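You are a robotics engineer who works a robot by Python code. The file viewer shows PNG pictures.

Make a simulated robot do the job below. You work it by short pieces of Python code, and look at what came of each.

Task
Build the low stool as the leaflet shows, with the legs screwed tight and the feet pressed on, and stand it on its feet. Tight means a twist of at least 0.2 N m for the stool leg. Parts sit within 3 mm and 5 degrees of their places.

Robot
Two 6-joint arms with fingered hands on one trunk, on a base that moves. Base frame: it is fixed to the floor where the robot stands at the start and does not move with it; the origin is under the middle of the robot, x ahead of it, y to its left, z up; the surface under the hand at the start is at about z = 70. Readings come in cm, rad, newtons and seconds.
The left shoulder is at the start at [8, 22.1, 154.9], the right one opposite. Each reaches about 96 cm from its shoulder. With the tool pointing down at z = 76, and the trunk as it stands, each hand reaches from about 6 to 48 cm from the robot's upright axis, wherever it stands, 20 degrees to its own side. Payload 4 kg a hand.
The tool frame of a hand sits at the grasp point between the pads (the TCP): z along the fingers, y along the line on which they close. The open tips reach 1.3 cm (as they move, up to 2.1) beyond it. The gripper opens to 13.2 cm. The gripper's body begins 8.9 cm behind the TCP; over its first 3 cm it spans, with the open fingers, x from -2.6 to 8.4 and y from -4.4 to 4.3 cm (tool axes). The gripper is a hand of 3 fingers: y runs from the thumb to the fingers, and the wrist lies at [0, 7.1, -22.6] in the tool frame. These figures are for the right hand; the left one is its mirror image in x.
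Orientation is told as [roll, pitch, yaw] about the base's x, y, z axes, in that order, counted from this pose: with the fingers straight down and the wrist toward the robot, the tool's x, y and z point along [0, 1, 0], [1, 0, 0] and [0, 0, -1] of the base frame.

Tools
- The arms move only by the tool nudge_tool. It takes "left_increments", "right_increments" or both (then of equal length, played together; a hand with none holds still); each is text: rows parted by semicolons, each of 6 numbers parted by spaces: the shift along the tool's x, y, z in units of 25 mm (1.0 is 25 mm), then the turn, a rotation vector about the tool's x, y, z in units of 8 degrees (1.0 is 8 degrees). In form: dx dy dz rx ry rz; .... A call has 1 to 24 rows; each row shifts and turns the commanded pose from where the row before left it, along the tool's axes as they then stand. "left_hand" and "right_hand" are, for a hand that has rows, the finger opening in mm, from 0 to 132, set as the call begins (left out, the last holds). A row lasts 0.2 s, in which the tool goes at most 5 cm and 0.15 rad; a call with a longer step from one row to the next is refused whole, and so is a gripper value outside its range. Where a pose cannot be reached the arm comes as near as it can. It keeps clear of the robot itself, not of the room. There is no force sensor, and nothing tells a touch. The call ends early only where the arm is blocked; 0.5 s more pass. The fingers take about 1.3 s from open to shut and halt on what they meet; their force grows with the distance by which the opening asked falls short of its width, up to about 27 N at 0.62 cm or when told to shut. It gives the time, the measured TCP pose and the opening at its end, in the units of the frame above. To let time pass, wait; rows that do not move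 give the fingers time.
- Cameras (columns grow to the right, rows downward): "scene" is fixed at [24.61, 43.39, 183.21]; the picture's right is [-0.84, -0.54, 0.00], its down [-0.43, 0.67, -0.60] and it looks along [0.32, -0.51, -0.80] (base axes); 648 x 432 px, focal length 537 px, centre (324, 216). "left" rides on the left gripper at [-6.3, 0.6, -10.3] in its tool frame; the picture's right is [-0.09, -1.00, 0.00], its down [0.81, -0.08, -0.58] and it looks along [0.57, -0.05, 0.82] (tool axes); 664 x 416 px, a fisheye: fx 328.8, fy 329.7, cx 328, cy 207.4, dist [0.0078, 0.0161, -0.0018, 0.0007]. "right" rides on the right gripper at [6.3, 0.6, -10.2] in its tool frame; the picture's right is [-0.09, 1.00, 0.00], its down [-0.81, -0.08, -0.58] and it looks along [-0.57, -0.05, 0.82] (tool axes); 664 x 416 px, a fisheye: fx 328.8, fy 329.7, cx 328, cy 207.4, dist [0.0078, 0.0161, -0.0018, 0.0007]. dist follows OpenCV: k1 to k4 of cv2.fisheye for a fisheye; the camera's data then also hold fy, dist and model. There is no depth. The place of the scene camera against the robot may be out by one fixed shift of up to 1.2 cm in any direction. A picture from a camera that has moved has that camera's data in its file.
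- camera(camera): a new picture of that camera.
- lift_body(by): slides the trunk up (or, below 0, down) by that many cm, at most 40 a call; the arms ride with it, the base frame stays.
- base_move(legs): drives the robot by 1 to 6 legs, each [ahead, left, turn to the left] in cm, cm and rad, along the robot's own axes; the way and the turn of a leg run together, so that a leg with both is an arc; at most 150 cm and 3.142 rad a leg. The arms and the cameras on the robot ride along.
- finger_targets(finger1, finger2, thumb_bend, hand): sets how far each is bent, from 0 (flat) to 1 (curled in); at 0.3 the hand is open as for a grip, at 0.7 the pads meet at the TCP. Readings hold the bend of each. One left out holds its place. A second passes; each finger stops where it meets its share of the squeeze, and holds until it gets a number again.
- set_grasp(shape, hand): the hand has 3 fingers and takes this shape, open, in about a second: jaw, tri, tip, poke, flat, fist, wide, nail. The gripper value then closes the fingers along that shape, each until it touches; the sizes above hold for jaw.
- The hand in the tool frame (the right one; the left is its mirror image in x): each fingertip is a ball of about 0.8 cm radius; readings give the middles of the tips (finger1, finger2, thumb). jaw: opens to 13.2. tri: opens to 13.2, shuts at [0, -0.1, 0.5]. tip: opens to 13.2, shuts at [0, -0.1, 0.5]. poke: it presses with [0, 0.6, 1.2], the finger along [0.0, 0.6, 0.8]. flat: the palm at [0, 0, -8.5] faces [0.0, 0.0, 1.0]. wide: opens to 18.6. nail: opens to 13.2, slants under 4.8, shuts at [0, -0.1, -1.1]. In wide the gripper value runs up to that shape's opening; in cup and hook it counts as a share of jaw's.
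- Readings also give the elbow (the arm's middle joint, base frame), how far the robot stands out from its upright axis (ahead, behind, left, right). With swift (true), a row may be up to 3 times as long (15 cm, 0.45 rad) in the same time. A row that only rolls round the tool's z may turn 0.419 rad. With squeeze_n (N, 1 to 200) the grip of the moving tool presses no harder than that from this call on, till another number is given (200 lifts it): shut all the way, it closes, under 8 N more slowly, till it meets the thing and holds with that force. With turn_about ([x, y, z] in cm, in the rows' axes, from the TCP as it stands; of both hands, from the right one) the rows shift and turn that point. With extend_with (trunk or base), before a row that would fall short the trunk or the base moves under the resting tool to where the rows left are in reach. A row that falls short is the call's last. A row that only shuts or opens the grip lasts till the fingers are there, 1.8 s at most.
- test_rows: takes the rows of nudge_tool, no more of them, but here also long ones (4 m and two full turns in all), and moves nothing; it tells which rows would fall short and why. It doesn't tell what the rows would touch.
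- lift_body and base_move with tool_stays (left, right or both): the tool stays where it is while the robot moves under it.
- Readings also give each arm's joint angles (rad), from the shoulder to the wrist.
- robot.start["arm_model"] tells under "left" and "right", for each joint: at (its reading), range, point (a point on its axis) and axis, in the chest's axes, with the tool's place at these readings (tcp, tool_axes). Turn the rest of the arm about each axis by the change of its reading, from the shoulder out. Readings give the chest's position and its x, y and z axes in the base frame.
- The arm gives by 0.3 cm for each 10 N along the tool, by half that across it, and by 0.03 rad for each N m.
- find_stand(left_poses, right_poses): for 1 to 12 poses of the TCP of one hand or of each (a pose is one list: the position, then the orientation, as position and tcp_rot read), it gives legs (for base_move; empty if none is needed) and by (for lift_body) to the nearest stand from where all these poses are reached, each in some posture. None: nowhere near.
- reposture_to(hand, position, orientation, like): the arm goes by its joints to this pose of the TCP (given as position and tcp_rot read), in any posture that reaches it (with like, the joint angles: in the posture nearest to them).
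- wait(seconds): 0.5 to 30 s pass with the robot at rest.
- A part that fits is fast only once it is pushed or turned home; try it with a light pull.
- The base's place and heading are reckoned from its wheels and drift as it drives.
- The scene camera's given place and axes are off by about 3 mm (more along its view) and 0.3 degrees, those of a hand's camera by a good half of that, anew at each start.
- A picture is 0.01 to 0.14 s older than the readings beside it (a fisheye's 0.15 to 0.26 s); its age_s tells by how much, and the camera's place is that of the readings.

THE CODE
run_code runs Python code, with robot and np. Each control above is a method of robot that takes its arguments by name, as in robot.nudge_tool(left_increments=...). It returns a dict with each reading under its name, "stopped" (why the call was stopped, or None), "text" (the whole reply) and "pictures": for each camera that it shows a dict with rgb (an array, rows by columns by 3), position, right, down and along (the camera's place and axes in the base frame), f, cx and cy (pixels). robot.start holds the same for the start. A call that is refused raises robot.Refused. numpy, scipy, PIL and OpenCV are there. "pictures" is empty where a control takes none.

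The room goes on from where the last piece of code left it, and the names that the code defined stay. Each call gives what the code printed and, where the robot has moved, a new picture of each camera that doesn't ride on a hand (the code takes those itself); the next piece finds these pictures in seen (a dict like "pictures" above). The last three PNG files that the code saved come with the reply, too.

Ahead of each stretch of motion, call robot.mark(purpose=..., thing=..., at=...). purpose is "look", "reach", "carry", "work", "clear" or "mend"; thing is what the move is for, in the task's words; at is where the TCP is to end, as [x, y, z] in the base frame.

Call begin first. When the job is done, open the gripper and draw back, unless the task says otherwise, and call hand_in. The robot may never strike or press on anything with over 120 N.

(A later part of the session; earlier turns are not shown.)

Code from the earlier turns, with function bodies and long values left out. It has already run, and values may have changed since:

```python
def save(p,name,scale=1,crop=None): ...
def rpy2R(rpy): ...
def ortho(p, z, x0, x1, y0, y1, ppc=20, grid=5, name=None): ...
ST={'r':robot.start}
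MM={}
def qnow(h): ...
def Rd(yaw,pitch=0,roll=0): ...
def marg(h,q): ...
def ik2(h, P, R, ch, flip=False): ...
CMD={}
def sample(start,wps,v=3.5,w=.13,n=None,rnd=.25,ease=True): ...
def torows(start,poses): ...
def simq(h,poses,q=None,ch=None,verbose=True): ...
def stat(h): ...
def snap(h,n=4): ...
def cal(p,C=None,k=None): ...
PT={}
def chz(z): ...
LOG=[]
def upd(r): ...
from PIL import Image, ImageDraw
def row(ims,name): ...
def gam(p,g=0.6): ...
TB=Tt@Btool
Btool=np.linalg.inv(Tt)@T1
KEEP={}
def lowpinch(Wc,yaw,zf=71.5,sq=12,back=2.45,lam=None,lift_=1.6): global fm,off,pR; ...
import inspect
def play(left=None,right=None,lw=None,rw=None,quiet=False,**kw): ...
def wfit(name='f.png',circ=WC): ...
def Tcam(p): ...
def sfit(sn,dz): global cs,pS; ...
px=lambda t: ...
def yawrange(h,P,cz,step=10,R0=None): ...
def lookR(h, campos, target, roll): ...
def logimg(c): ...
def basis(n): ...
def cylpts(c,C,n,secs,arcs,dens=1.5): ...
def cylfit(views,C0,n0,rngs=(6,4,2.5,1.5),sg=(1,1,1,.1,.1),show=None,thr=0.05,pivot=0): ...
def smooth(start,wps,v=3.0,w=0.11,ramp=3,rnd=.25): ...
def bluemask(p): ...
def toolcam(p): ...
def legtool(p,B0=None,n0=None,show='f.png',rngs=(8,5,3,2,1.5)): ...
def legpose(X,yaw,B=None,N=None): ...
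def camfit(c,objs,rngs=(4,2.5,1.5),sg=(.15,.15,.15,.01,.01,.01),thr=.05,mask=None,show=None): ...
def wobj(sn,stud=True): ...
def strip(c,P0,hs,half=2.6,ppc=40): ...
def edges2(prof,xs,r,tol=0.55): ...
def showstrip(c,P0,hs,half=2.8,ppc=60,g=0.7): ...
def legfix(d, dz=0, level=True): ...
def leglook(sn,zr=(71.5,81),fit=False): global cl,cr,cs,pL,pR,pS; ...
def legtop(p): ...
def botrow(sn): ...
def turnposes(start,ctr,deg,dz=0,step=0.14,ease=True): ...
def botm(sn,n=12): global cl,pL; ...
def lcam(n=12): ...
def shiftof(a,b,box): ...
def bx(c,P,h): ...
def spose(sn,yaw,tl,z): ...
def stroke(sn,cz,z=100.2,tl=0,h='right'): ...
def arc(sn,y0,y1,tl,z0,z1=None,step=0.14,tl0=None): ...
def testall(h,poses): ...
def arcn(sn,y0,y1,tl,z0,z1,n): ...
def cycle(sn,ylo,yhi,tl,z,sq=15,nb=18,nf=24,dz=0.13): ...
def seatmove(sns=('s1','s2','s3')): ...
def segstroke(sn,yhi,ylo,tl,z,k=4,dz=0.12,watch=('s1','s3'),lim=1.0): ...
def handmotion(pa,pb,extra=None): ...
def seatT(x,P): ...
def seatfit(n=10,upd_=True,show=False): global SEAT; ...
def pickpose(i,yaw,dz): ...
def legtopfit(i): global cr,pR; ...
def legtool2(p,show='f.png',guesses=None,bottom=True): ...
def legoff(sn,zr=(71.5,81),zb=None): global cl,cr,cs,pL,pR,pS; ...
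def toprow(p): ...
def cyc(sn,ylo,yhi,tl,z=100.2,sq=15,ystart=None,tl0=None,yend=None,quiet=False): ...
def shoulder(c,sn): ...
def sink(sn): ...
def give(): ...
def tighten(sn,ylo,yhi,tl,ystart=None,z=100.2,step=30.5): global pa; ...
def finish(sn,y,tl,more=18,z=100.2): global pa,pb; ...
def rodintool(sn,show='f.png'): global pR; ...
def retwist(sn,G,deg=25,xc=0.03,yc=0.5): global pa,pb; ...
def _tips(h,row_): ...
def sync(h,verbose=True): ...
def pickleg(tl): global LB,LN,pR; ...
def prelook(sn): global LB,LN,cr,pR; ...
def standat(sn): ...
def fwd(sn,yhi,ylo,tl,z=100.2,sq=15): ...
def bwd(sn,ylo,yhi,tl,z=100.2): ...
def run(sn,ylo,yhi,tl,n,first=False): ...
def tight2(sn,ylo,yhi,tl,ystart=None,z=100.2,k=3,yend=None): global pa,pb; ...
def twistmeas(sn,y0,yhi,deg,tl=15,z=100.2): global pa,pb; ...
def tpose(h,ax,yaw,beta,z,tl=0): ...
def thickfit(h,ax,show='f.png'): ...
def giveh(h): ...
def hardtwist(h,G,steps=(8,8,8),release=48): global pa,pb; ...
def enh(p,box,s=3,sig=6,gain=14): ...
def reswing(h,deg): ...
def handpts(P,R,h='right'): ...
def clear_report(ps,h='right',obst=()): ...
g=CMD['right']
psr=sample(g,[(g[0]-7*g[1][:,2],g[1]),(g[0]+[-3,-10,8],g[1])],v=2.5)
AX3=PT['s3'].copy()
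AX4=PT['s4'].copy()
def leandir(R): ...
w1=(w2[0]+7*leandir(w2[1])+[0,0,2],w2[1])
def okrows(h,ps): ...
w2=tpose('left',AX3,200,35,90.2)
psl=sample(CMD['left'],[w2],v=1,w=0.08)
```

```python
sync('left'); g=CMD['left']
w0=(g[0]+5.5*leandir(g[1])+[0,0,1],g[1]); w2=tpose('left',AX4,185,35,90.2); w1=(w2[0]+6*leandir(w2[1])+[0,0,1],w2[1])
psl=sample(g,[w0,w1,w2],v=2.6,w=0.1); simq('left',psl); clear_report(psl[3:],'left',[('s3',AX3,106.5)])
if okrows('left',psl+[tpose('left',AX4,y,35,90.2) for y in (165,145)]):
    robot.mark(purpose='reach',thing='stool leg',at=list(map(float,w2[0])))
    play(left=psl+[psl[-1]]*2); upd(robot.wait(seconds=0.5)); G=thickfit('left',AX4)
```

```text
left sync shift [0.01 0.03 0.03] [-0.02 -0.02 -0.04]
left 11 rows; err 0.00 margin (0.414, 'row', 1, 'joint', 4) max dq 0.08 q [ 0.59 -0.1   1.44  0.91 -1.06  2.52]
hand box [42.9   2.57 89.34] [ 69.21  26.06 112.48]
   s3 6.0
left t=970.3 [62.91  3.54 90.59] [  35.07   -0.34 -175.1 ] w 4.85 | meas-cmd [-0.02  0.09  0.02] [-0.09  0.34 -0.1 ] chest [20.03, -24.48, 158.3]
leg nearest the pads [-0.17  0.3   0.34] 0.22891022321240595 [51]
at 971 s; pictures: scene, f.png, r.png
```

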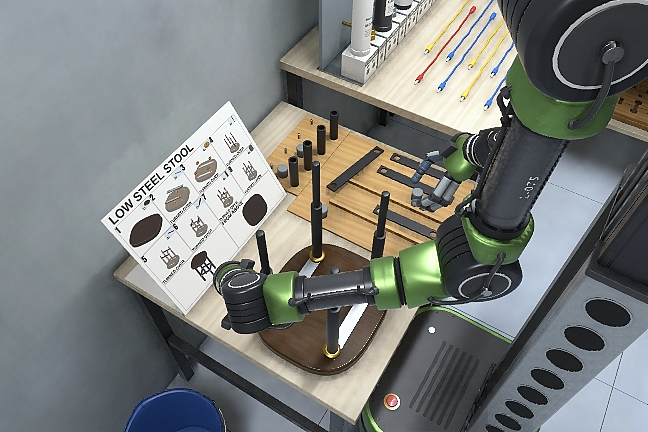

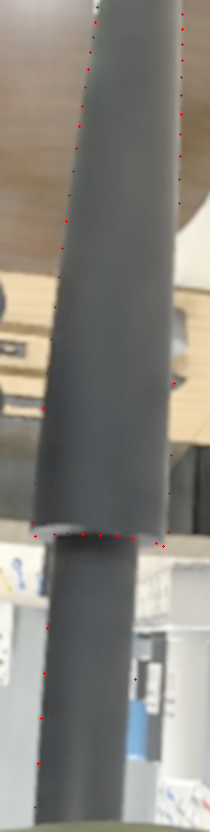

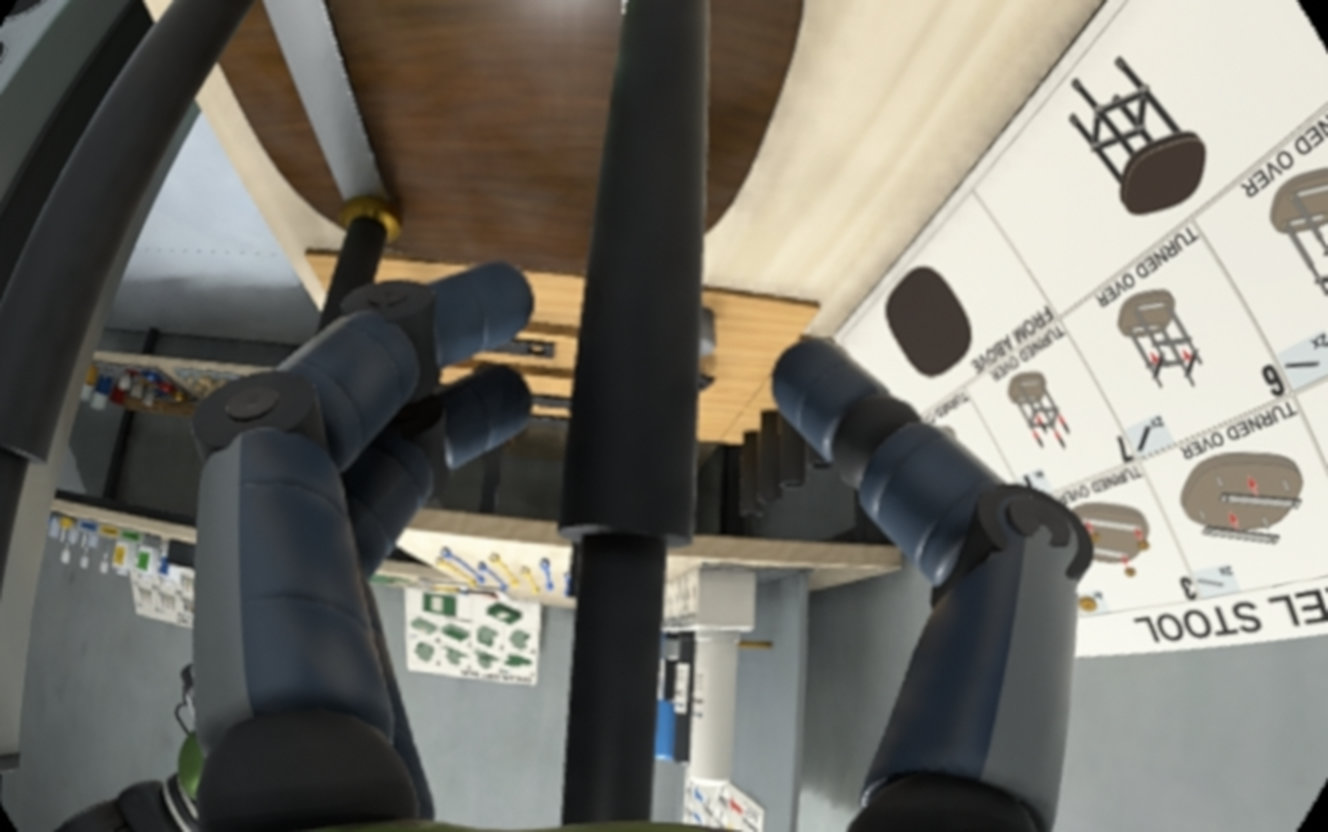

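```python
x=hardtwist('left',np.array([-0.02,0.33,0.42]),steps=(12,12,12))
```

```text
seat dx 0.33 dy -0.09 rot -1.53 deg; res 15.8
grip [[-1.21, 1.71, 0.48], [1.21, 1.91, 0.47], [0.04, -1.54, 0.32]] give [ 0.01  0.46 -0.04]
[[-1.21, 1.71, 0.48], [1.21, 1.91, 0.47], [-0.02, -1.4, 0.29]] give [-0.04  0.24  0.49] seat dx 0.33 dy -0.10 rot -1.51 deg; res 15.2
[[-1.21, 1.71, 0.48], [1.21, 1.91, 0.47], [-0.02, -1.4, 0.29]] give [0.21 0.47 0.75] seat dx 0.32 dy -0.12 rot -1.50 deg; res 15.0
[[-1.21, 1.71, 0.48], [1.21, 1.91, 0.47], [-0.02, -1.4, 0.29]] give [0.19 0.22 0.66] seat dx 0.32 dy -0.15 rot -1.43 deg; res 15.3
after pause give [0.16 0.17 0.48]
released give [-0.04  0.29 -0.03]
hand moved [-0.13 -0.04  0.25] turned deg [-0.32 -0.04 -0.51] n 181 res 0.19 -> twist 0.30 N m
seat dx 0.32 dy -0.15 rot -1.43 deg; res 15.6
at 979 s; pictures: scene
```

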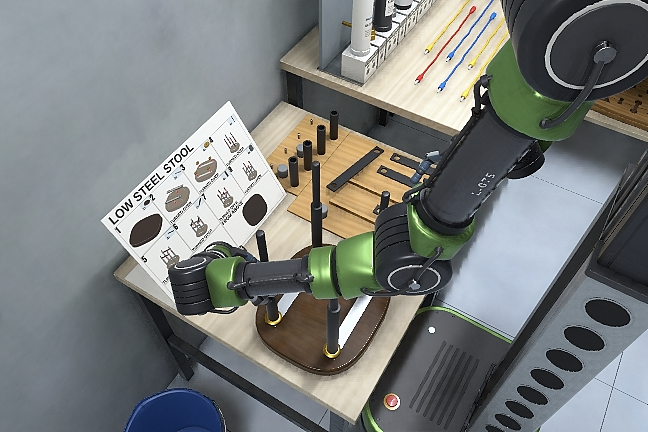

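```python
for l in LOG:
    if (l['right_shape']=='nail') or l['clock']<73:
        R=rpy2R(l['right_tcp_rot']); print('%.0f'%l['clock'],np.round(l['right_position'],2),np.round(R[:,2],2),'w%.1f'%l['right_width'],l['right_shape'],l['right_bend'],l['right_fingertips'])
print(robot.start.keys())
```

```text
65 [ 48.2  -10.62  74.81] [-0.02  0.12 -0.99] w0.7 jaw [0.73, 0.73, 0.82] [[1.2, 0.27, 0.16], [-1.18, 0.39, 0.14], [-0.05, -0.11, -0.2]]
66 [ 48.29 -10.67  75.  ] [-0.02  0.12 -0.99] w1.2 jaw [0.72, 0.71, 0.68] [[1.14, 0.54, 0.12], [-1.16, 0.71, 0.16], [0.0, -0.5, -0.07]]
68 [ 48.21 -10.59  75.34] [-0.02  0.12 -0.99] w2.0 jaw [0.64, 0.63, 0.64] [[1.14, 1.82, 0.52], [-1.21, 2.01, 0.59], [0.03, -2.01, 0.5]]
70 [ 48.02 -11.01  74.59] [-0.02  0.12 -0.99] w1.9 jaw [0.64, 0.65, 0.64] [[1.14, 1.82, 0.52], [-1.27, 1.66, 0.57], [-0.03, -1.87, 0.42]]
213 [ 63.5  -40.48  75.15] [-0.02  0.   -1.  ] w13.1 nail [0.31, 0.31, 0.3] [[1.13, 7.32, 0.56], [-1.16, 7.34, 0.52], [-0.01, -7.36, 0.41]]
217 [ 63.55 -40.47  72.83] [-0.02  0.   -1.  ] w4.2 nail [0.61, 0.61, 0.48] [[1.21, 2.99, -1.1], [-1.23, 2.93, -1.14], [-0.01, -2.99, -1.17]]
219 [ 63.63 -40.11  70.61] [-0.01  0.   -1.  ] w4.2 nail [0.61, 0.61, 0.48] [[1.21, 2.99, -1.1], [-1.23, 2.93, -1.14], [-0.06, -2.86, -1.33]]
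220 [ 63.73 -40.17  70.52] [-0.01  0.   -1.  ] w3.1 nail [0.66, 0.67, 0.48] [[1.22, 2.38, -1.12], [-1.14, 2.16, -1.09], [-0.03, -2.35, -1.31]]
222 [ 63.5  -40.03  72.67] [-0.02  0.   -1.  ] w0.0 nail [0.74, 0.75, 0.58] [[1.2, 0.89, -1.11], [-1.22, 0.71, -1.09], [-0.01, -0.85, -1.21]]
223 [ 63.42 -40.09  75.56] [-0.02  0.   -1.  ] w0.0 nail [0.76, 0.77, 0.62] [[1.27, 0.5, -1.28], [-1.2, 0.25, -1.08], [0.04, -0.41, -1.34]]
245 [ 63.88 -39.51  75.45] [-0.01 -0.   -1.  ] w13.1 nail [0.32, 0.31, 0.3] [[1.27, 7.04, 0.65], [-1.15, 7.08, 0.58], [-0.01, -7.42, 0.49]]
247 [ 64.09 -39.79  74.45] [ 0.29 -0.03 -0.96] w1.3 nail [0.73, 0.73, 0.53] [[1.17, 1.31, -1.22], [-1.2, 1.29, -1.21], [0.03, -1.26, -1.37]]
dict_keys(['stopped', 'text', 'clock', 'left_position', 'left_tcp_rot', 'left_width', 'left_shape', 'left_bend', 'left_fingertips', 'left_joint angles', 'left_elbow', 'right_position', 'right_tcp_rot', 'right_width', 'right_shape', 'right_bend', 'right_fingertips', 'right_joint angles', 'right_elbow', 'trunk travel left (down, up)', 'robot x, y, heading', 'stands out', 'chest position', 'chest axes', 'pictures', 'arm_model'])
at 979 s; pictures: none, as the robot has not moved
```

```python
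import inspect
names=['save','snap','gam','crop','zoom','row','ring','ring3','ortho','proj','P2','ray','hit','tri2','cal','Tm','Tcam','toolcam','lookR','lcam','Rd','tilt','lean','align','hd','Rface','at','fm','off','lowpinch','wtips','gap','circfit','cylfit','camfit','bluemask','fitT','barT','barpts','showbar','look3','barTarget','toolfor','relmove','seatfit','tpose','leandir','thickfit','meas','sync','rebase','stat','upd','sample','smooth','jpath','play','lift','test','testall','okrows','simq','handpts','clear_report','fk','ik','ik2','marg','chz','chest','qnow','yawrange','stroke']
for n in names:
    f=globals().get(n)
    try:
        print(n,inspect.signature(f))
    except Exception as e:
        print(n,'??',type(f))
print(PT); print(KEEP.keys())
stat()
p=snap('scene','sc0.png') if True else None
```

```text
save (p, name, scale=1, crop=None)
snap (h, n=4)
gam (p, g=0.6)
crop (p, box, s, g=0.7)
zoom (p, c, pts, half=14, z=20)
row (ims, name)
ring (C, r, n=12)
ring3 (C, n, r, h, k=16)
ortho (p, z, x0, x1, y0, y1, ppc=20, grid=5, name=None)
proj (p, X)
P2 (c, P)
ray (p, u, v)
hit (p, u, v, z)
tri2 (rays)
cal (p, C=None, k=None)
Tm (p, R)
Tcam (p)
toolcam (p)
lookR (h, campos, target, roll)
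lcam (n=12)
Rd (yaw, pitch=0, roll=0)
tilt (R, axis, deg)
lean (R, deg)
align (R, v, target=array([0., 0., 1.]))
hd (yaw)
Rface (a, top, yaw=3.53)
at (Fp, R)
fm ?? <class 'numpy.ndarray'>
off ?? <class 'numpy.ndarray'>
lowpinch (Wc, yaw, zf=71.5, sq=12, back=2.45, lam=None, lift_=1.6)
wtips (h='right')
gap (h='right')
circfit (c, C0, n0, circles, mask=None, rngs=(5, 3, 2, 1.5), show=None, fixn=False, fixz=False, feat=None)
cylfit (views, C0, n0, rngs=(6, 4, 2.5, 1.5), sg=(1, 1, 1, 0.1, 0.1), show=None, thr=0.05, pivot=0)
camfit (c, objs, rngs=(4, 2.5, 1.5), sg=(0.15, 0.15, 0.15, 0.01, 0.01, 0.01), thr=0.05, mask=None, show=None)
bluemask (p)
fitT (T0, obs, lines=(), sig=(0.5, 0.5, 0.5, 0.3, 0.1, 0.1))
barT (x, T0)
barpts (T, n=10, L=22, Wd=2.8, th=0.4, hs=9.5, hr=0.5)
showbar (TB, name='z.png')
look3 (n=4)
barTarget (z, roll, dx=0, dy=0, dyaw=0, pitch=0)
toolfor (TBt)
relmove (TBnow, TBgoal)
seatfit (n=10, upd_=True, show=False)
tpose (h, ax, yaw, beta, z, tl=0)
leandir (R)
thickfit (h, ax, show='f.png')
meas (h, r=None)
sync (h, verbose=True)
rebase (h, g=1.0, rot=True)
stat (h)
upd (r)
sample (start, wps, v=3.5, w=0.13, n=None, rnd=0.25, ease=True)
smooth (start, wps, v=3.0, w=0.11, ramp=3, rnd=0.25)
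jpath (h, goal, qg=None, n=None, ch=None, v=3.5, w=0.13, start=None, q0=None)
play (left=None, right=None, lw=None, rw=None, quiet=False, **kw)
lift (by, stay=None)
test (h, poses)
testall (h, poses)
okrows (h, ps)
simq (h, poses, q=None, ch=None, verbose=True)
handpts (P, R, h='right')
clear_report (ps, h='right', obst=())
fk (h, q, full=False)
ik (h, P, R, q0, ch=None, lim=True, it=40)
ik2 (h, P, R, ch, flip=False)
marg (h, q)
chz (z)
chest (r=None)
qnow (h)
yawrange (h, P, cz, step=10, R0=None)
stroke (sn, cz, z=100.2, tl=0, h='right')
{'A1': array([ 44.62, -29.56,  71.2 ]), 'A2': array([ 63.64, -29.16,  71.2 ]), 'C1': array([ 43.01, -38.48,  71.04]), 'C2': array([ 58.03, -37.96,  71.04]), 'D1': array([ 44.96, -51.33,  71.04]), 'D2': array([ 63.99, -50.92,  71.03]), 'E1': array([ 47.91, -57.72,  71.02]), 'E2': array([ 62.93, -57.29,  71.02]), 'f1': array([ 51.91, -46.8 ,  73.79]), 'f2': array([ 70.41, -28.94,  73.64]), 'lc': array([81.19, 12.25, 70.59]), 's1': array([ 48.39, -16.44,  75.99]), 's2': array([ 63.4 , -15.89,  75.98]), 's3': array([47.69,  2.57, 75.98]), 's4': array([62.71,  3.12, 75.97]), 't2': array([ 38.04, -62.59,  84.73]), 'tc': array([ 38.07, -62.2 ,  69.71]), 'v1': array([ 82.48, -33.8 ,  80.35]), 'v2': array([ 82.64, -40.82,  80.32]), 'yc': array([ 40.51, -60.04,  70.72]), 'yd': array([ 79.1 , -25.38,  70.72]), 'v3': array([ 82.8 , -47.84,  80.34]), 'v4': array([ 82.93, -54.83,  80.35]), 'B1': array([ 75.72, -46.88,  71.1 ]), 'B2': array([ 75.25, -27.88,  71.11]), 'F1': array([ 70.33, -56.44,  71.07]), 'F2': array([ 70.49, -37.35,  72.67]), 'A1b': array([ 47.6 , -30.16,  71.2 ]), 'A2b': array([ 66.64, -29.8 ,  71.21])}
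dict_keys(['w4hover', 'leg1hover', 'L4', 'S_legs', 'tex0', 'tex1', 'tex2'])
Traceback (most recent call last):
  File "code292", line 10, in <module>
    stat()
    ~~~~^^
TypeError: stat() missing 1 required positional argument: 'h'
at 979 s; pictures: none, as the robot has not moved
```

```python
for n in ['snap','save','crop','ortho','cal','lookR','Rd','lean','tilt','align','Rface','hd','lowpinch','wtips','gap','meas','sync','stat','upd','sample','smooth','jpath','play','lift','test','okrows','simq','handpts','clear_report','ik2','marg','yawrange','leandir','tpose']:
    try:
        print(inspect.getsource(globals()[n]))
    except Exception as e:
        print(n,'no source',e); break
stat('left'); stat('right')
p=snap('scene',4); save(p,'sc0.png',2)
```

```text
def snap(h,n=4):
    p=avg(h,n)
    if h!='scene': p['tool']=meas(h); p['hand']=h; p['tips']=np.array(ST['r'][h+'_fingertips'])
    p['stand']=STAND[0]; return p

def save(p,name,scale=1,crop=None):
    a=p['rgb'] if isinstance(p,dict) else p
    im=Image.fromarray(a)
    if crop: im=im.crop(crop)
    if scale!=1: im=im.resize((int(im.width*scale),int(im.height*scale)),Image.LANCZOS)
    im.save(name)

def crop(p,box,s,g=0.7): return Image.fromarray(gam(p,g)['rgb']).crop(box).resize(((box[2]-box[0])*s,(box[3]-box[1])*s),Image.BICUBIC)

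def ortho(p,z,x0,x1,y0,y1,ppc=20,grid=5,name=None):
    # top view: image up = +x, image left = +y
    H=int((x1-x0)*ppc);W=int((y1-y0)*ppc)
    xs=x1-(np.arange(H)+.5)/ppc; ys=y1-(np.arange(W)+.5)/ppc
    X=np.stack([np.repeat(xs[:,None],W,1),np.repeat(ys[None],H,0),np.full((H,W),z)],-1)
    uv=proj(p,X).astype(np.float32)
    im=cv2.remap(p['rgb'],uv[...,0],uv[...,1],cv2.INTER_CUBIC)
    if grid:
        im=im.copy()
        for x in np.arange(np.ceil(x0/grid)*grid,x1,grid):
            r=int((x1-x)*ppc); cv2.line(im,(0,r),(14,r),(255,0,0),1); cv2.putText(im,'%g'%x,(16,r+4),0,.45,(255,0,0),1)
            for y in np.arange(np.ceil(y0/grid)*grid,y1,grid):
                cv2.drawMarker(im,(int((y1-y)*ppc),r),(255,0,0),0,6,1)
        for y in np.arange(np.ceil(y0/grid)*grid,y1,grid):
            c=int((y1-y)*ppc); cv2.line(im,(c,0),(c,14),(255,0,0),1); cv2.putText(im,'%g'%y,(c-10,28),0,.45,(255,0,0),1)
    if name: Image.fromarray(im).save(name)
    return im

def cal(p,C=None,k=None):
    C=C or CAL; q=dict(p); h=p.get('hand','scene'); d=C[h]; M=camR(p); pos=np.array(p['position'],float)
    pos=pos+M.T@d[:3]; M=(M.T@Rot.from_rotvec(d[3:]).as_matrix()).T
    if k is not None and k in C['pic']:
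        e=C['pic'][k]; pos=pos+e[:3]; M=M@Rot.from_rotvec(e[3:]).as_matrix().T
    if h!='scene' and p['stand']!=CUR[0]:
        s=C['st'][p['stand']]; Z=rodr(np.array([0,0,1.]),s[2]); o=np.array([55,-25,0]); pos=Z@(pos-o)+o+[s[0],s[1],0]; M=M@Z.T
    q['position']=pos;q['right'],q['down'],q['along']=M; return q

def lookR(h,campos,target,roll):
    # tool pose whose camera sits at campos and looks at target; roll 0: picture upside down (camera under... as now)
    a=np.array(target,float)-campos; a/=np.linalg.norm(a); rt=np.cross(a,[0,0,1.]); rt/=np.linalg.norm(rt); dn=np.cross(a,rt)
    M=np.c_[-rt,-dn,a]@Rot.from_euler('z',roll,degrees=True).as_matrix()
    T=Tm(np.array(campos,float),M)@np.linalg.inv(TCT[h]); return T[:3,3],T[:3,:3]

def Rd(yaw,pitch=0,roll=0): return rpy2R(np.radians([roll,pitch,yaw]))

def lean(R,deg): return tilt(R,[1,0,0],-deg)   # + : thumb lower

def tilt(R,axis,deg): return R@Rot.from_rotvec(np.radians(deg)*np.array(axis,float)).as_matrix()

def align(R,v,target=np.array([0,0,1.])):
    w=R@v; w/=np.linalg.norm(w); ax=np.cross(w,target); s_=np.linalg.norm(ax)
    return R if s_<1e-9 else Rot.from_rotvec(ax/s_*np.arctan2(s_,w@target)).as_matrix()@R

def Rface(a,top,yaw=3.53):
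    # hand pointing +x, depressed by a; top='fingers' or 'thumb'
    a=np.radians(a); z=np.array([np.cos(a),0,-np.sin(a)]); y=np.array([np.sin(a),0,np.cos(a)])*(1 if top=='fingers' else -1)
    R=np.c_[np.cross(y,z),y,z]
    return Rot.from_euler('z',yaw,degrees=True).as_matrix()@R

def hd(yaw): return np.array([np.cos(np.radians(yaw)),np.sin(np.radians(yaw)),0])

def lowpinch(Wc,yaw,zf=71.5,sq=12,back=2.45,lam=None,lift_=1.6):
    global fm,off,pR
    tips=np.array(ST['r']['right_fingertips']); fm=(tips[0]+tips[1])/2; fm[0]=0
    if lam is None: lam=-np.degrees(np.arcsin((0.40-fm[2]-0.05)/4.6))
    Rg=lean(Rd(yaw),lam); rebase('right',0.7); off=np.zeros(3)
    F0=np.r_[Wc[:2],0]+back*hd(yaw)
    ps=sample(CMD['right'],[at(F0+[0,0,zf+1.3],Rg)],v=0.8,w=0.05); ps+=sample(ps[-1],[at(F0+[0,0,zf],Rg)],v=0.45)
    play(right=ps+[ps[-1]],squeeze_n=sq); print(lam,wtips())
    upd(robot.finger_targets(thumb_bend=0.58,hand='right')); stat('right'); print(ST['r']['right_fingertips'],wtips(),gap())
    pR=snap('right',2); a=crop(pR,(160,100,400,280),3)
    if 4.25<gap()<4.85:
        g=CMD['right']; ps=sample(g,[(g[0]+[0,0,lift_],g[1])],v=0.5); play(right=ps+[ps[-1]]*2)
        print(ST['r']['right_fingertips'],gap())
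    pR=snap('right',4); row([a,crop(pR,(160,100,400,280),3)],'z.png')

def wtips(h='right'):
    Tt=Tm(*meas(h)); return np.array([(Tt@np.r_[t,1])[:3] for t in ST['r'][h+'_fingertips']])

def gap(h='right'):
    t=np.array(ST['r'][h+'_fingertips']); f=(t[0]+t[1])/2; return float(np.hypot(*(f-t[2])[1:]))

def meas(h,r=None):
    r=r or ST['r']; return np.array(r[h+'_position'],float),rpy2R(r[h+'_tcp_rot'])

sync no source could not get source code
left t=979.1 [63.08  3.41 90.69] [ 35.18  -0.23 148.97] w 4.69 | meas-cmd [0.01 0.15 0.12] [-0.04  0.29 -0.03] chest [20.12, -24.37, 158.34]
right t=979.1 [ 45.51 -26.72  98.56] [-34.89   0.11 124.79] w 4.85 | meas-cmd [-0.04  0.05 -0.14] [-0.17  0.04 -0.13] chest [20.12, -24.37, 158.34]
at 979 s; pictures: sc0.png
```

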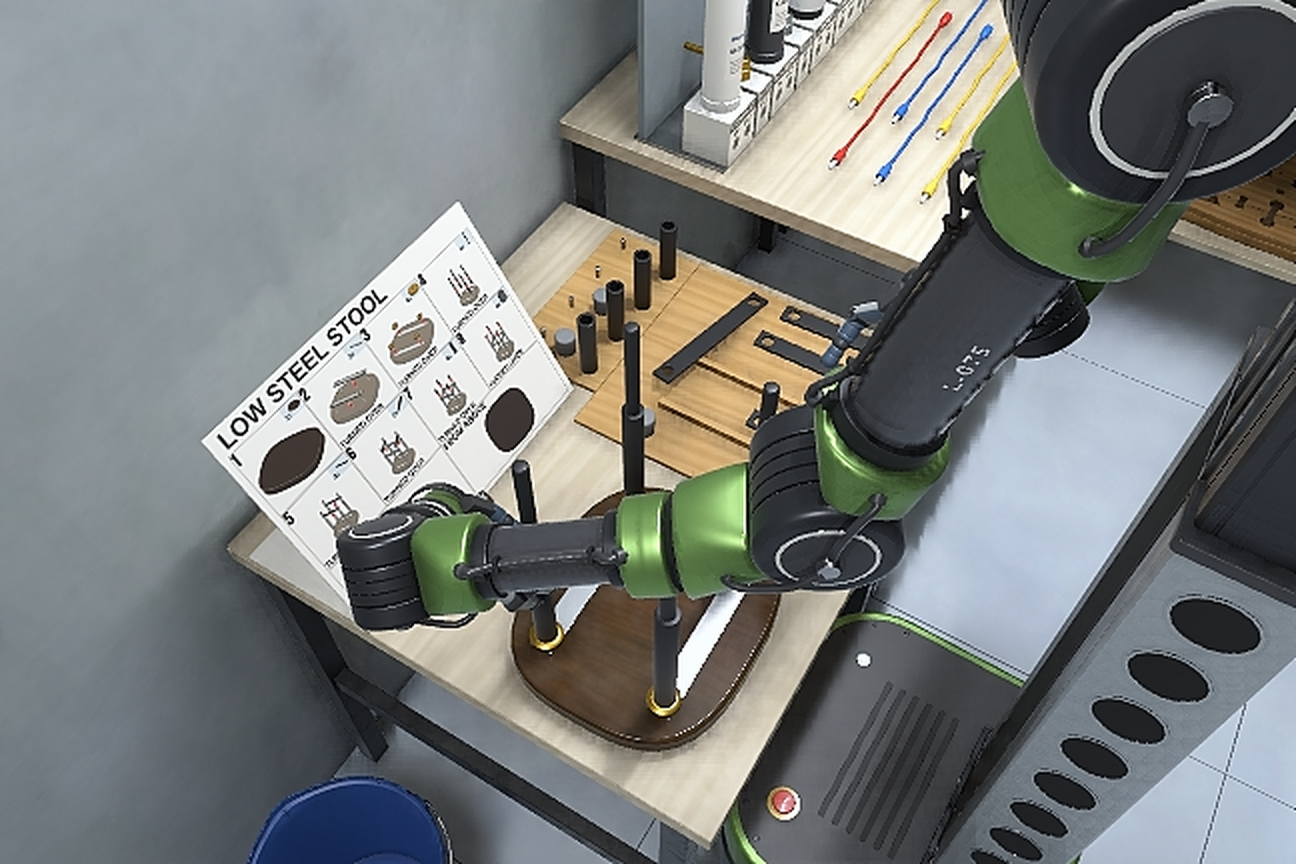

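```python
pR=snap('right',6); pL=snap('left',6)
save(gam(pR,0.7),'r.png',2); save(gam(pL,0.7),'l.png',2)
np.set_printoptions(precision=2,suppress=True)
print(Btool); print(ST['r'].keys())
print(ST['r']['right_fingertips'],ST['r']['left_fingertips'])
print(len(LOG))
```

```text
[[ 1.   -0.    0.02  0.1 ]
 [ 0.02 -0.11 -0.99 -0.13]
 [ 0.    0.99 -0.11  1.17]
 [ 0.    0.    0.    1.  ]]
dict_keys(['stopped', 'text', 'clock', 'left_position', 'left_tcp_rot', 'left_width', 'left_shape', 'left_bend', 'left_fingertips', 'left_joint angles', 'left_elbow', 'right_position', 'right_tcp_rot', 'right_width', 'right_shape', 'right_bend', 'right_fingertips', 'right_joint angles', 'right_elbow', "left joints allow a turn about the tool's z of", 'trunk travel left (down, up)', 'robot x, y, heading', 'stands out', 'chest position', 'chest axes', 'pictures'])
[[1.2, 3.17, 0.49], [-1.16, 3.14, 0.5], [-0.02, -3.29, 0.37]] [[-1.2, 3.18, 0.49], [1.17, 3.25, 0.51], [0.03, -3.25, 0.31]]
423
at 979 s; pictures: r.png, l.png
```

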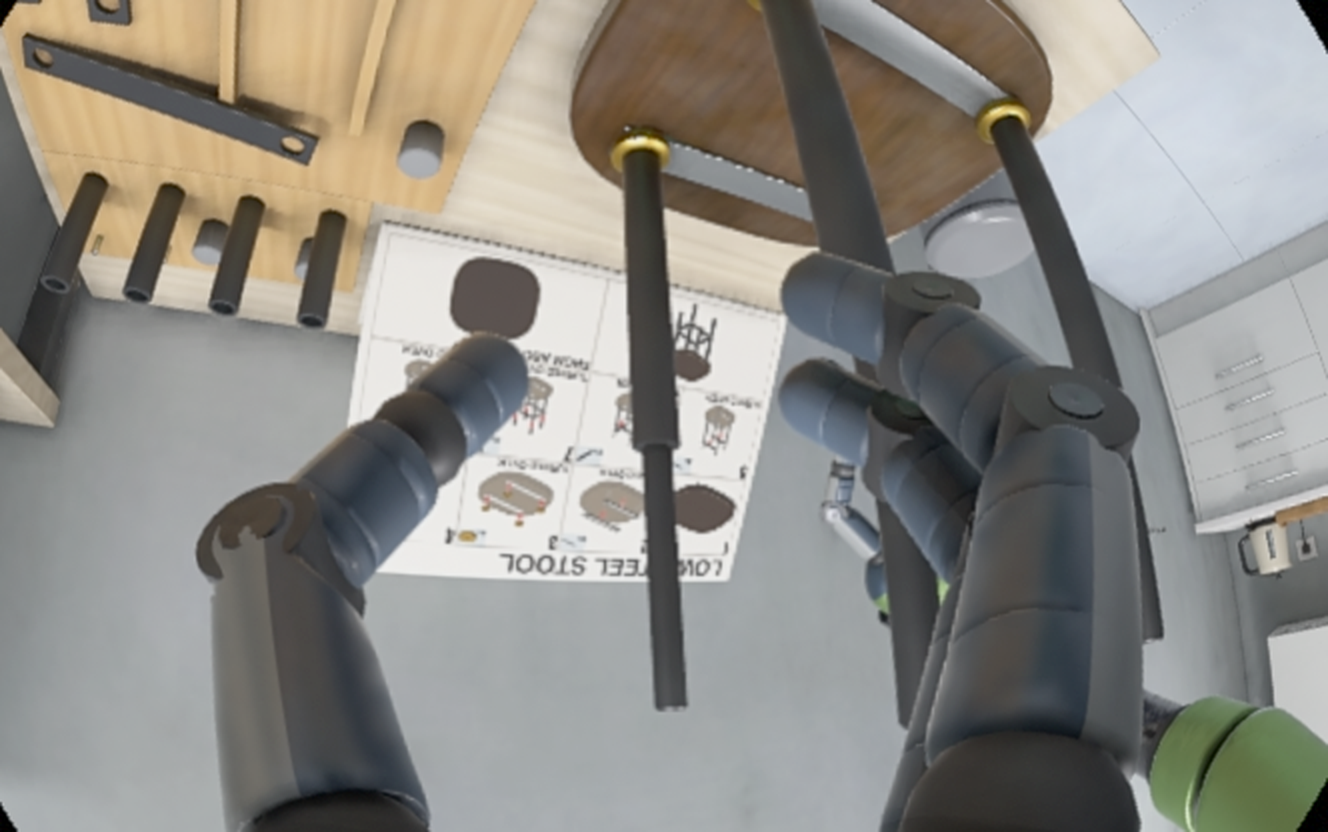

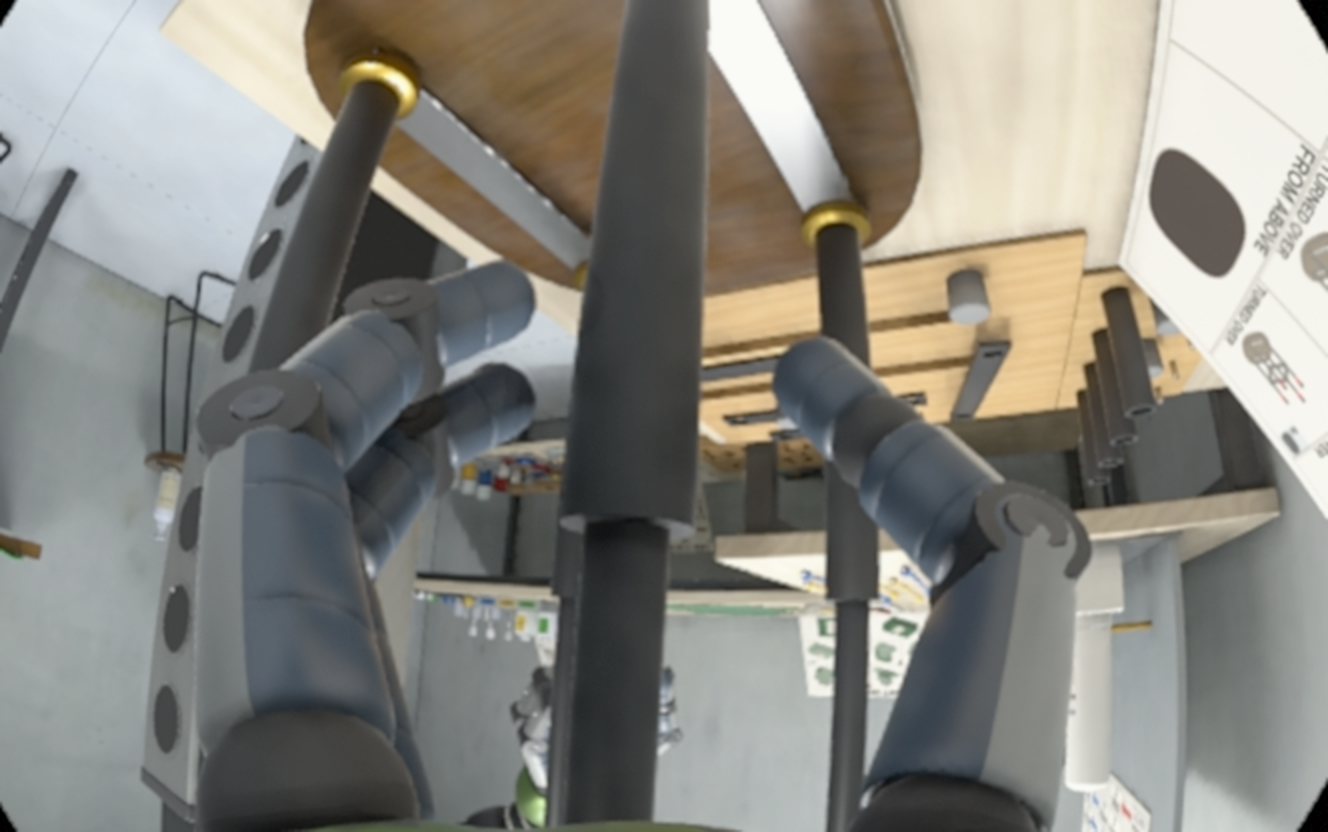

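```python
for i,r in enumerate(LOG):
    if r['clock']<420 and 'right_position' in r:
        R=rpy2R(r['right_tcp_rot']); dep=np.degrees(np.arcsin(-R[2,2]))
        if r['right_width']<3.2 and r['clock']<330:
            t=np.array(r['right_fingertips'])
            print(i,'%.0f'%r['clock'],np.round(r['right_position'],1),'dep %.0f'%dep,'yz %.2f'%R[2,1],'w',r['right_width'],r['right_shape'],t[:,1:].ravel(),r['chest position'][2])
print(TB)
```

```text
0 65 [ 48.2 -10.6  74.8] dep 83 yz 0.01 w 0.66 jaw [ 0.27  0.16  0.39  0.14 -0.11 -0.2 ] 142.12
1 66 [ 48.3 -10.7  75. ] dep 83 yz 0.02 w 1.18 jaw [ 0.54  0.12  0.71  0.16 -0.5  -0.07] 142.12
2 68 [ 48.2 -10.6  75.3] dep 83 yz 0.02 w 2.02 jaw [ 1.82  0.52  2.01  0.59 -2.01  0.5 ] 142.12
3 70 [ 48.  -11.   74.6] dep 83 yz 0.02 w 1.89 jaw [ 1.82  0.52  1.66  0.57 -1.87  0.42] 142.13
5 76 [ 75.8 -37.5  75.9] dep 90 yz 0.00 w 0.63 jaw [ 1.16  0.52  1.04  0.52 -1.22  0.44] 142.08
6 78 [ 75.8 -38.1  72.5] dep 90 yz 0.00 w 0.03 jaw [ 0.19  0.29  0.17  0.31 -0.02 -0.01] 142.09
7 80 [ 75.4 -27.3  72.5] dep 90 yz -0.00 w 0.03 jaw [ 0.01  0.26  0.09  0.32 -0.02 -0.01] 142.08
8 82 [ 75.7 -37.8  72.4] dep 90 yz -0.00 w 0.03 jaw [ 0.01  0.26  0.09  0.32 -0.02 -0.01] 142.14
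9 84 [ 75.6 -27.7  72.4] dep 90 yz -0.01 w 0.03 jaw [-0.04  0.18 -0.01  0.18 -0.02 -0.01] 142.13
10 86 [ 75.6 -29.   74.6] dep 90 yz 0.00 w 0.03 jaw [ 0.12  0.25  0.12  0.26 -0.02 -0.01] 142.09
19 105 [ 74.8 -22.8  71.6] dep 90 yz 0.00 w 2.54 jaw [ 1.92  0.46  1.88  0.52 -1.89  0.34] 142.04
20 107 [ 74.8 -22.8  74.5] dep 90 yz 0.00 w 2.52 jaw [ 1.92  0.46  1.88  0.52 -1.89  0.34] 142.04
21 111 [62.8 -2.  78. ] dep 81 yz 0.00 w 2.27 jaw [ 1.46  0.41  2.09  0.55 -1.75  0.15] 141.98
22 113 [62.7  0.2 76.5] dep 81 yz 0.01 w 2.3 jaw [ 1.46  0.41  2.09  0.55 -1.99  0.26] 142.13
26 120 [63.3 -3.7 75.2] dep 80 yz 0.04 w 0.78 jaw [ 0.47  0.23  0.41  0.25 -0.33 -0.06] 142.05
27 122 [63.3 -3.8 77.7] dep 87 yz 0.05 w 0.01 jaw [ 0.3   0.32  0.2   0.33 -0.14 -0.01] 142.05
28 125 [63.4 -1.3 76.2] dep 77 yz -0.00 w 0.01 jaw [ 0.3   0.32  0.38  0.35 -0.14 -0.01] 142.05
29 126 [63.3 -1.5 76.2] dep 77 yz -0.00 w 0.01 fingers [-0.66 -0.18 -0.75 -0.17 -1.41  0.39] 142.05
30 128 [61.8 -1.3 74.9] dep 83 yz -0.00 w 0.01 fingers [-0.66 -0.18 -0.74 -0.22 -1.41  0.39] 142.05
34 134 [62.8 -1.4 74.4] dep 88 yz 0.03 w 2.37 jaw [ 1.62  0.36  1.85  0.42 -1.87  0.26] 142.06
35 138 [56.  -1.1 74.9] dep 88 yz 0.02 w 2.07 jaw [ 0.71  0.2   2.56  0.61 -1.91  0.36] 142.12
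39 144 [57.2 -3.2 74.4] dep 88 yz 0.04 w 2.33 jaw [ 1.65  0.52  1.66  0.48 -1.87  0.34] 142.09
40 146 [54.8  0.7 74.7] dep 88 yz 0.04 w 1.97 jaw [ 1.63  0.54  1.64  0.34 -1.53  0.25] 141.96
41 147 [54.6  0.6 75.6] dep 88 yz 0.04 w 2.31 jaw [ 1.95  0.42  1.97  0.53 -2.04  0.46] 142.08
42 149 [51.7  2.4 74.5] dep 88 yz 0.04 w 0.47 jaw [ 0.97  0.51  1.    0.56 -1.    0.34] 142.1
43 153 [62.4 -1.6 74.5] dep 88 yz 0.04 w 0.37 jaw [ 0.97  0.51  1.    0.56 -1.2   0.48] 142.13
44 156 [64.4 -5.4 74.6] dep 88 yz 0.03 w 0.4 jaw [ 1.06  0.56  1.    0.56 -1.02  0.47] 142.04
45 158 [64.7 -8.8 74.6] dep 88 yz 0.03 w 0.53 jaw [ 0.92  0.48  1.    0.56 -1.19  0.4 ] 142.04
46 160 [ 64.9 -12.1  74.5] dep 88 yz 0.03 w 0.44 jaw [ 0.92  0.48  1.    0.56 -1.05  0.45] 142.04
47 162 [ 64.8 -12.1  78.6] dep 88 yz 0.04 w 0.43 jaw [ 0.92  0.48  1.    0.56 -1.16  0.47] 142.15
50 167 [ 66.7 -23.7  73.4] dep 85 yz 0.08 w 3.1 jaw [ 2.44  0.48  2.42  0.64 -2.58  0.59] 142.15
51 169 [ 66.7 -23.7  73.3] dep 85 yz 0.08 w 2.68 jaw [ 2.07  0.55  2.03  0.5  -1.89  0.29] 142.15
52 170 [ 66.8 -23.6  74.5] dep 85 yz 0.08 w 2.58 jaw [ 2.07  0.55  1.87  0.45 -1.96  0.22] 142.15
53 173 [ 66.7 -23.1  77.8] dep 89 yz 0.02 w 2.58 jaw [ 2.07  0.55  1.87  0.45 -1.96  0.22] 142.15
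54 176 [62.7 -6.1 77.1] dep 89 yz 0.02 w 2.58 jaw [ 2.07  0.55  1.87  0.45 -1.96  0.22] 142.15
55 179 [62.7 -5.9 75.7] dep 89 yz 0.02 w 2.13 jaw [ 1.91  0.52  1.75  0.5  -2.03  0.44] 142.16
56 181 [62.7 -5.7 75.5] dep 73 yz 0.29 w 2.18 jaw [ 1.91  0.52  1.97  0.5  -2.03  0.44] 142.15
57 183 [63.2 -5.9 75.6] dep 73 yz 0.29 w 0.06 jaw [ 0.81  0.54  0.81  0.51 -0.89  0.47] 142.15
58 184 [63.1 -6.1 76.5] dep 73 yz 0.29 w 0.12 jaw [ 0.81  0.54  0.81  0.51 -0.87  0.38] 142.15
59 186 [62.3 -5.9 80.6] dep 80 yz -0.17 w 0.07 jaw [ 0.81  0.54  0.81  0.51 -0.87  0.38] 142.15
60 188 [62.3 -5.9 80.6] dep 80 yz -0.17 w 0.1 jaw [ 0.81  0.54  0.81  0.51 -0.87  0.38] 133.91
61 191 [61.6 -5.9 78.9] dep 32 yz -0.85 w 0.19 jaw [ 0.81  0.54  0.81  0.51 -0.87  0.38] 133.9
62 193 [61.6 -6.1 77.3] dep 23 yz -0.92 w 0.12 jaw [ 0.81  0.54  0.81  0.51 -0.87  0.38] 133.9
63 195 [61.7 -6.1 76.6] dep 22 yz -0.93 w 0.12 jaw [ 0.81  0.54  0.81  0.51 -0.87  0.38] 133.9
64 197 [61.5 -6.  76.2] dep 22 yz -0.93 w 0.12 jaw [ 0.81  0.54  0.81  0.51 -0.87  0.38] 133.9
65 198 [61.6 -6.1 76.1] dep 22 yz -0.93 w 0.14 jaw [ 0.81  0.54  0.81  0.51 -0.87  0.38] 133.91
66 198 [61.6 -6.1 76.1] dep 22 yz -0.93 w 2.08 fingers [ 0.81  0.54  0.81  0.51 -2.7   0.26] 134.01
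67 201 [59.  -6.2 75.4] dep 31 yz -0.85 w 2.07 fingers [ 0.76  0.56  0.72  0.55 -2.62  0.39] 134.0
68 203 [58.9 -6.2 85.4] dep 31 yz -0.85 w 1.99 fingers [ 0.76  0.56  0.72  0.55 -2.63  0.37] 143.95
72 211 [ 63.4 -40.2  72.6] dep 89 yz 0.02 w 2.61 jaw [ 1.91  0.46  1.86  0.4  -1.79  0.29] 143.92
77 220 [ 63.7 -40.2  70.5] dep 89 yz 0.01 w 3.13 nail [ 2.38 -1.12  2.16 -1.09 -2.35 -1.31] 143.86
78 222 [ 63.5 -40.   72.7] dep 89 yz 0.02 w 0.01 nail [ 0.89 -1.11  0.71 -1.09 -0.85 -1.21] 143.86
79 223 [ 63.4 -40.1  75.6] dep 89 yz 0.02 w 0.01 nail [ 0.5  -1.28  0.25 -1.08 -0.41 -1.34] 143.86
80 224 [ 63.4 -40.1  75.6] dep 89 yz 0.02 w 0.01 flat [2.27 1.53 2.18 1.59 2.14 0.25] 143.86
81 225 [ 63.4 -40.1  75.6] dep 89 yz 0.02 w 0.06 fingers [1.54 1.54 1.61 1.51 1.17 0.52] 143.86
82 228 [ 63.2 -40.2  74.1] dep 79 yz 0.19 w 0.55 fingers [1.17 1.38 1.33 1.48 0.05 0.31] 143.86
83 229 [ 63.2 -40.2  74.1] dep 79 yz 0.19 w 2.16 fingers [ 1.17  1.38  1.33  1.48 -2.08  0.41] 143.86
90 239 [ 62.4 -39.9  73.3] dep 79 yz 0.18 w 2.94 fingers [ 1.45  1.41  1.29  1.47 -2.74  0.45] 143.81
95 247 [ 64.1 -39.8  74.4] dep 73 yz -0.29 w 1.33 nail [ 1.31 -1.22  1.29 -1.21 -1.26 -1.37] 143.81
100 254 [ 64.2 -39.8  72. ] dep 74 yz -0.28 w 3.18 fingers [ 1.68 -0.98  1.59 -0.97 -2.61  0.55] 143.83
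105 261 [ 65.2 -39.5  72.3] dep 74 yz -0.28 w 3.09 fingers [ 1.7  -0.99  1.63 -0.91 -2.48  0.36] 143.81
106 263 [ 62.8 -39.3  73.9] dep 84 yz -0.10 w 3.05 fingers [ 1.7  -0.99  1.63 -0.91 -2.41  0.37] 143.81
113 274 [ 62.8 -39.6  73. ] dep 88 yz -0.04 w 3.14 fingers [ 0.21  0.25  0.15  0.19 -4.33  0.41] 143.83
118 281 [ 62.6 -39.2  72.4] dep 83 yz -0.12 w 3.17 fingers [ 0.15 -0.12 -0.12 -0.08 -4.42  0.46] 143.83
119 282 [ 62.5 -39.3  73. ] dep 83 yz -0.12 w 3.17 fingers [ 0.15 -0.12 -0.12 -0.08 -4.42  0.46] 143.83
120 287 [60.4  0.1 78.9] dep 84 yz -0.02 w 3.13 fingers [ 0.15 -0.12 -0.12 -0.08 -4.42  0.46] 143.93
121 289 [60.1  3.6 78.1] dep 84 yz -0.02 w 3.13 fingers [ 0.15 -0.12 -0.12 -0.08 -4.42  0.46] 144.0
122 290 [59.9  3.5 78.3] dep 84 yz -0.02 w 3.12 fingers [ 0.15 -0.12 -0.12 -0.08 -4.42  0.46] 139.14
123 291 [60.   3.4 77.3] dep 84 yz -0.02 w 3.12 fingers [ 0.15 -0.12 -0.12 -0.08 -4.42  0.46] 139.14
124 293 [60.2  3.7 76.4] dep 84 yz -0.02 w 3.12 fingers [ 0.15 -0.12 -0.12 -0.08 -4.42  0.46] 139.14
125 294 [60.1  3.6 74.9] dep 84 yz -0.02 w 3.12 fingers [ 0.15 -0.12 -0.12 -0.08 -4.42  0.46] 138.89
130 305 [ 75.6 -50.4  72.6] dep 82 yz -0.13 w 3.01 fingers [ 0.25  0.1  -0.06 -0.2  -4.24  0.39] 138.96
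131 307 [ 75.5 -50.4  73.6] dep 82 yz -0.13 w 3.02 fingers [ 0.25  0.1  -0.13 -0.1  -4.24  0.39] 138.96
132 309 [ 75.2 -49.7  74.4] dep 82 yz 0.04 w 3.02 fingers [ 0.25  0.1  -0.13 -0.1  -4.24  0.39] 138.96
133 314 [ 61.6 -14.8  77.8] dep 82 yz 0.04 w 3.02 fingers [ 0.25  0.1  -0.13 -0.1  -4.24  0.39] 138.89
134 315 [ 61.6 -14.7  77.5] dep 82 yz 0.04 w 3.02 fingers [ 0.25  0.1  -0.13 -0.1  -4.24  0.39] 138.89
135 316 [ 61.6 -14.5  76.4] dep 82 yz 0.04 w 3.02 fingers [ 0.25  0.1  -0.13 -0.1  -4.24  0.39] 138.89
136 317 [ 61.5 -14.7  75.2] dep 82 yz 0.04 w 3.01 fingers [ 0.25  0.1  -0.13 -0.2  -4.24  0.39] 138.89
[[ 0.06  0.9   0.42 60.03]
 [-1.    0.06  0.03 -6.22]
 [ 0.   -0.42  0.91 74.93]
 [ 0.    0.    0.    1.  ]]
at 979 s; pictures: none, as the robot has not moved
```

```python
print(MM['right']['rng']); print(MM['left']['rng']); print(qnow('right'),qnow('left')); print(ST['r']['stands out'])
print('yaw  -180 .. 180, | at 90s')
for h in ('right','left'):
  for nm,P in [('far',(63,-6.3)),('near',(48,-6.9)),('s12',(55.9,-16.1)),('s34',(55.2,2.9))]:
    for z in (109,94):
        print(h,nm,z,yawrange(h,np.r_[P,z],158.3))
for nm,P in [('F',(70.6,-46.9)),('D',(54.5,-51.1)),('C',(50.5,-38.2)),('E',(55.4,-57.5))]:
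    for cz in (158.3,150,140):
        print(nm,cz,yawrange('right',np.r_[P,72],cz))
```

```text
[[-1.87  1.87]
 [-1.15  2.16]
 [ 0.03  2.57]
 [-2.86  2.86]
 [-2.01  2.01]
 [-3.    3.  ]]
[[-1.87  1.87]
 [-1.15  2.16]
 [ 0.03  2.57]
 [-2.86  2.86]
 [-2.01  2.01]
 [-3.    3.  ]]
[-1.41 -0.52  2.   -0.87 -1.67 -0.55] [ 0.52  0.14  1.17  0.89 -1.48  2.14]
[51.9, 29.0, 49.2, 44.0]
yaw  -180 .. 180, | at 90s
right far 109 |#####5###|#######44|444444444|4444#####|#
right far 94 |#####5###|#########|#xxxxxxxx|#########|#
right near 109 |######55#|#######44|444444444|444444###|#
right near 94 |######5##|#########|##4444444|44#######|#
right s12 109 |####55###|#####4444|444444444|44444####|#
right s12 94 |#####5###|#########|444444444|4########|#
right s34 109 |######5##|#########|444444444|44444####|#
right s34 94 |######5##|########x|xxxxxxxxx|xxxxx####|#
left far 109 |5########|444444444|444444444|########5|5
left far 94 |#########|###444444|444444###|########5|#
left near 109 |#######44|444444444|444444444|########5|#
left near 94 |#########|##4444444|44444####|########5|#
left s12 109 |######444|444444444|4444444##|######55#|#
left s12 94 |#########|#44444444|4444#####|######5##|#
left s34 109 |#5#######|#44444444|444444444|44#######|#
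left s34 94 |#5#######|####44444|44444444#|#########|#
F 158.3 |xxxxxxxxx|xxxxxxxxx|xxxxxxxxx|xxxxxxxxx|x
F 150 |5########|###xxxxxx|xxxxxxx##|#########|5
F 140 |5########|#######44|444######|#########|5
D 158.3 |#########|######xxx|xx#######|########5|#
D 150 |#########|#########|#########|########5|#
D 140 |#########|####44444|4444#####|########5|#
C 158.3 |##5######|#########|#########|#########|#
C 150 |##5######|#########|#########|#########|#
C 140 |##5######|#######44|4444444##|#########|#
E 158.3 |#########|#xxxxxxxx|xxxxx####|#########|#
E 150 |#########|#########|#########|#######5#|#
E 140 |#########|###444444|444######|#######5#|#
at 979 s; pictures: none, as the robot has not moved
```

```python
def chk(h,P,R,cz):
    q,e=ik2(h,np.array(P,float),R,chz(cz)); m=marg(h,q); return '%5.2f(%d)%s'%(m.min(),np.argmin(m),'X' if e>.1 else ' ')
for cz in (158,155,153,151,149,147):
    print(cz,'F',chk('right',(70.6,-46.3,72.4),Rd(172),cz),'far',chk('right',(63,-5.7,110),Rd(182),cz),'near',chk('right',(48,-6.3,110),Rd(182),cz),'s12',chk('right',(55.9,-16.1,110),Rd(-88),cz),'s34',chk('right',(55.2,2.9,110),Rd(-88),cz),'D',chk('right',(54.5,-51.1,72),Rd(91),cz),'E',chk('right',(55.4,-54,72),Rd(-88),cz))
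cr=cal(pR); pS=snap('scene',8); cs=cal(pS)
a=Image.fromarray(ortho(gam(cr,0.8),72.0,62,80,-62,-32,ppc=25)); b=Image.fromarray(ortho(gam(cs,0.8),72.0,62,80,-62,-32,ppc=25))
row([a,b],'z.png')
```

```text
158 F  0.18(2)X far  0.52(4)  near  0.32(4)  s12  0.44(4)  s34  0.45(5)  D  0.77(2)  E  0.53(2) 
155 F  0.46(5)  far  0.46(4)  near  0.25(4)  s12  0.36(4)  s34  0.42(5)  D  0.85(4)  E  0.64(4) 
153 F  0.31(5)  far  0.41(4)  near  0.20(4)  s12  0.31(4)  s34  0.40(5)  D  0.80(4)  E  0.56(4) 
151 F  0.24(5)  far  0.37(4)  near  0.16(4)  s12  0.26(4)  s34  0.38(5)  D  0.75(4)  E  0.50(4) 
149 F  0.19(5)  far  0.32(4)  near  0.12(4)  s12  0.21(4)  s34  0.37(5)  D  0.70(4)  E  0.44(4) 
147 F  0.16(5)  far  0.28(4)  near  0.07(4)  s12  0.16(4)  s34  0.35(5)  D  0.65(4)  E  0.39(4)
at 979 s; pictures: z.png
```

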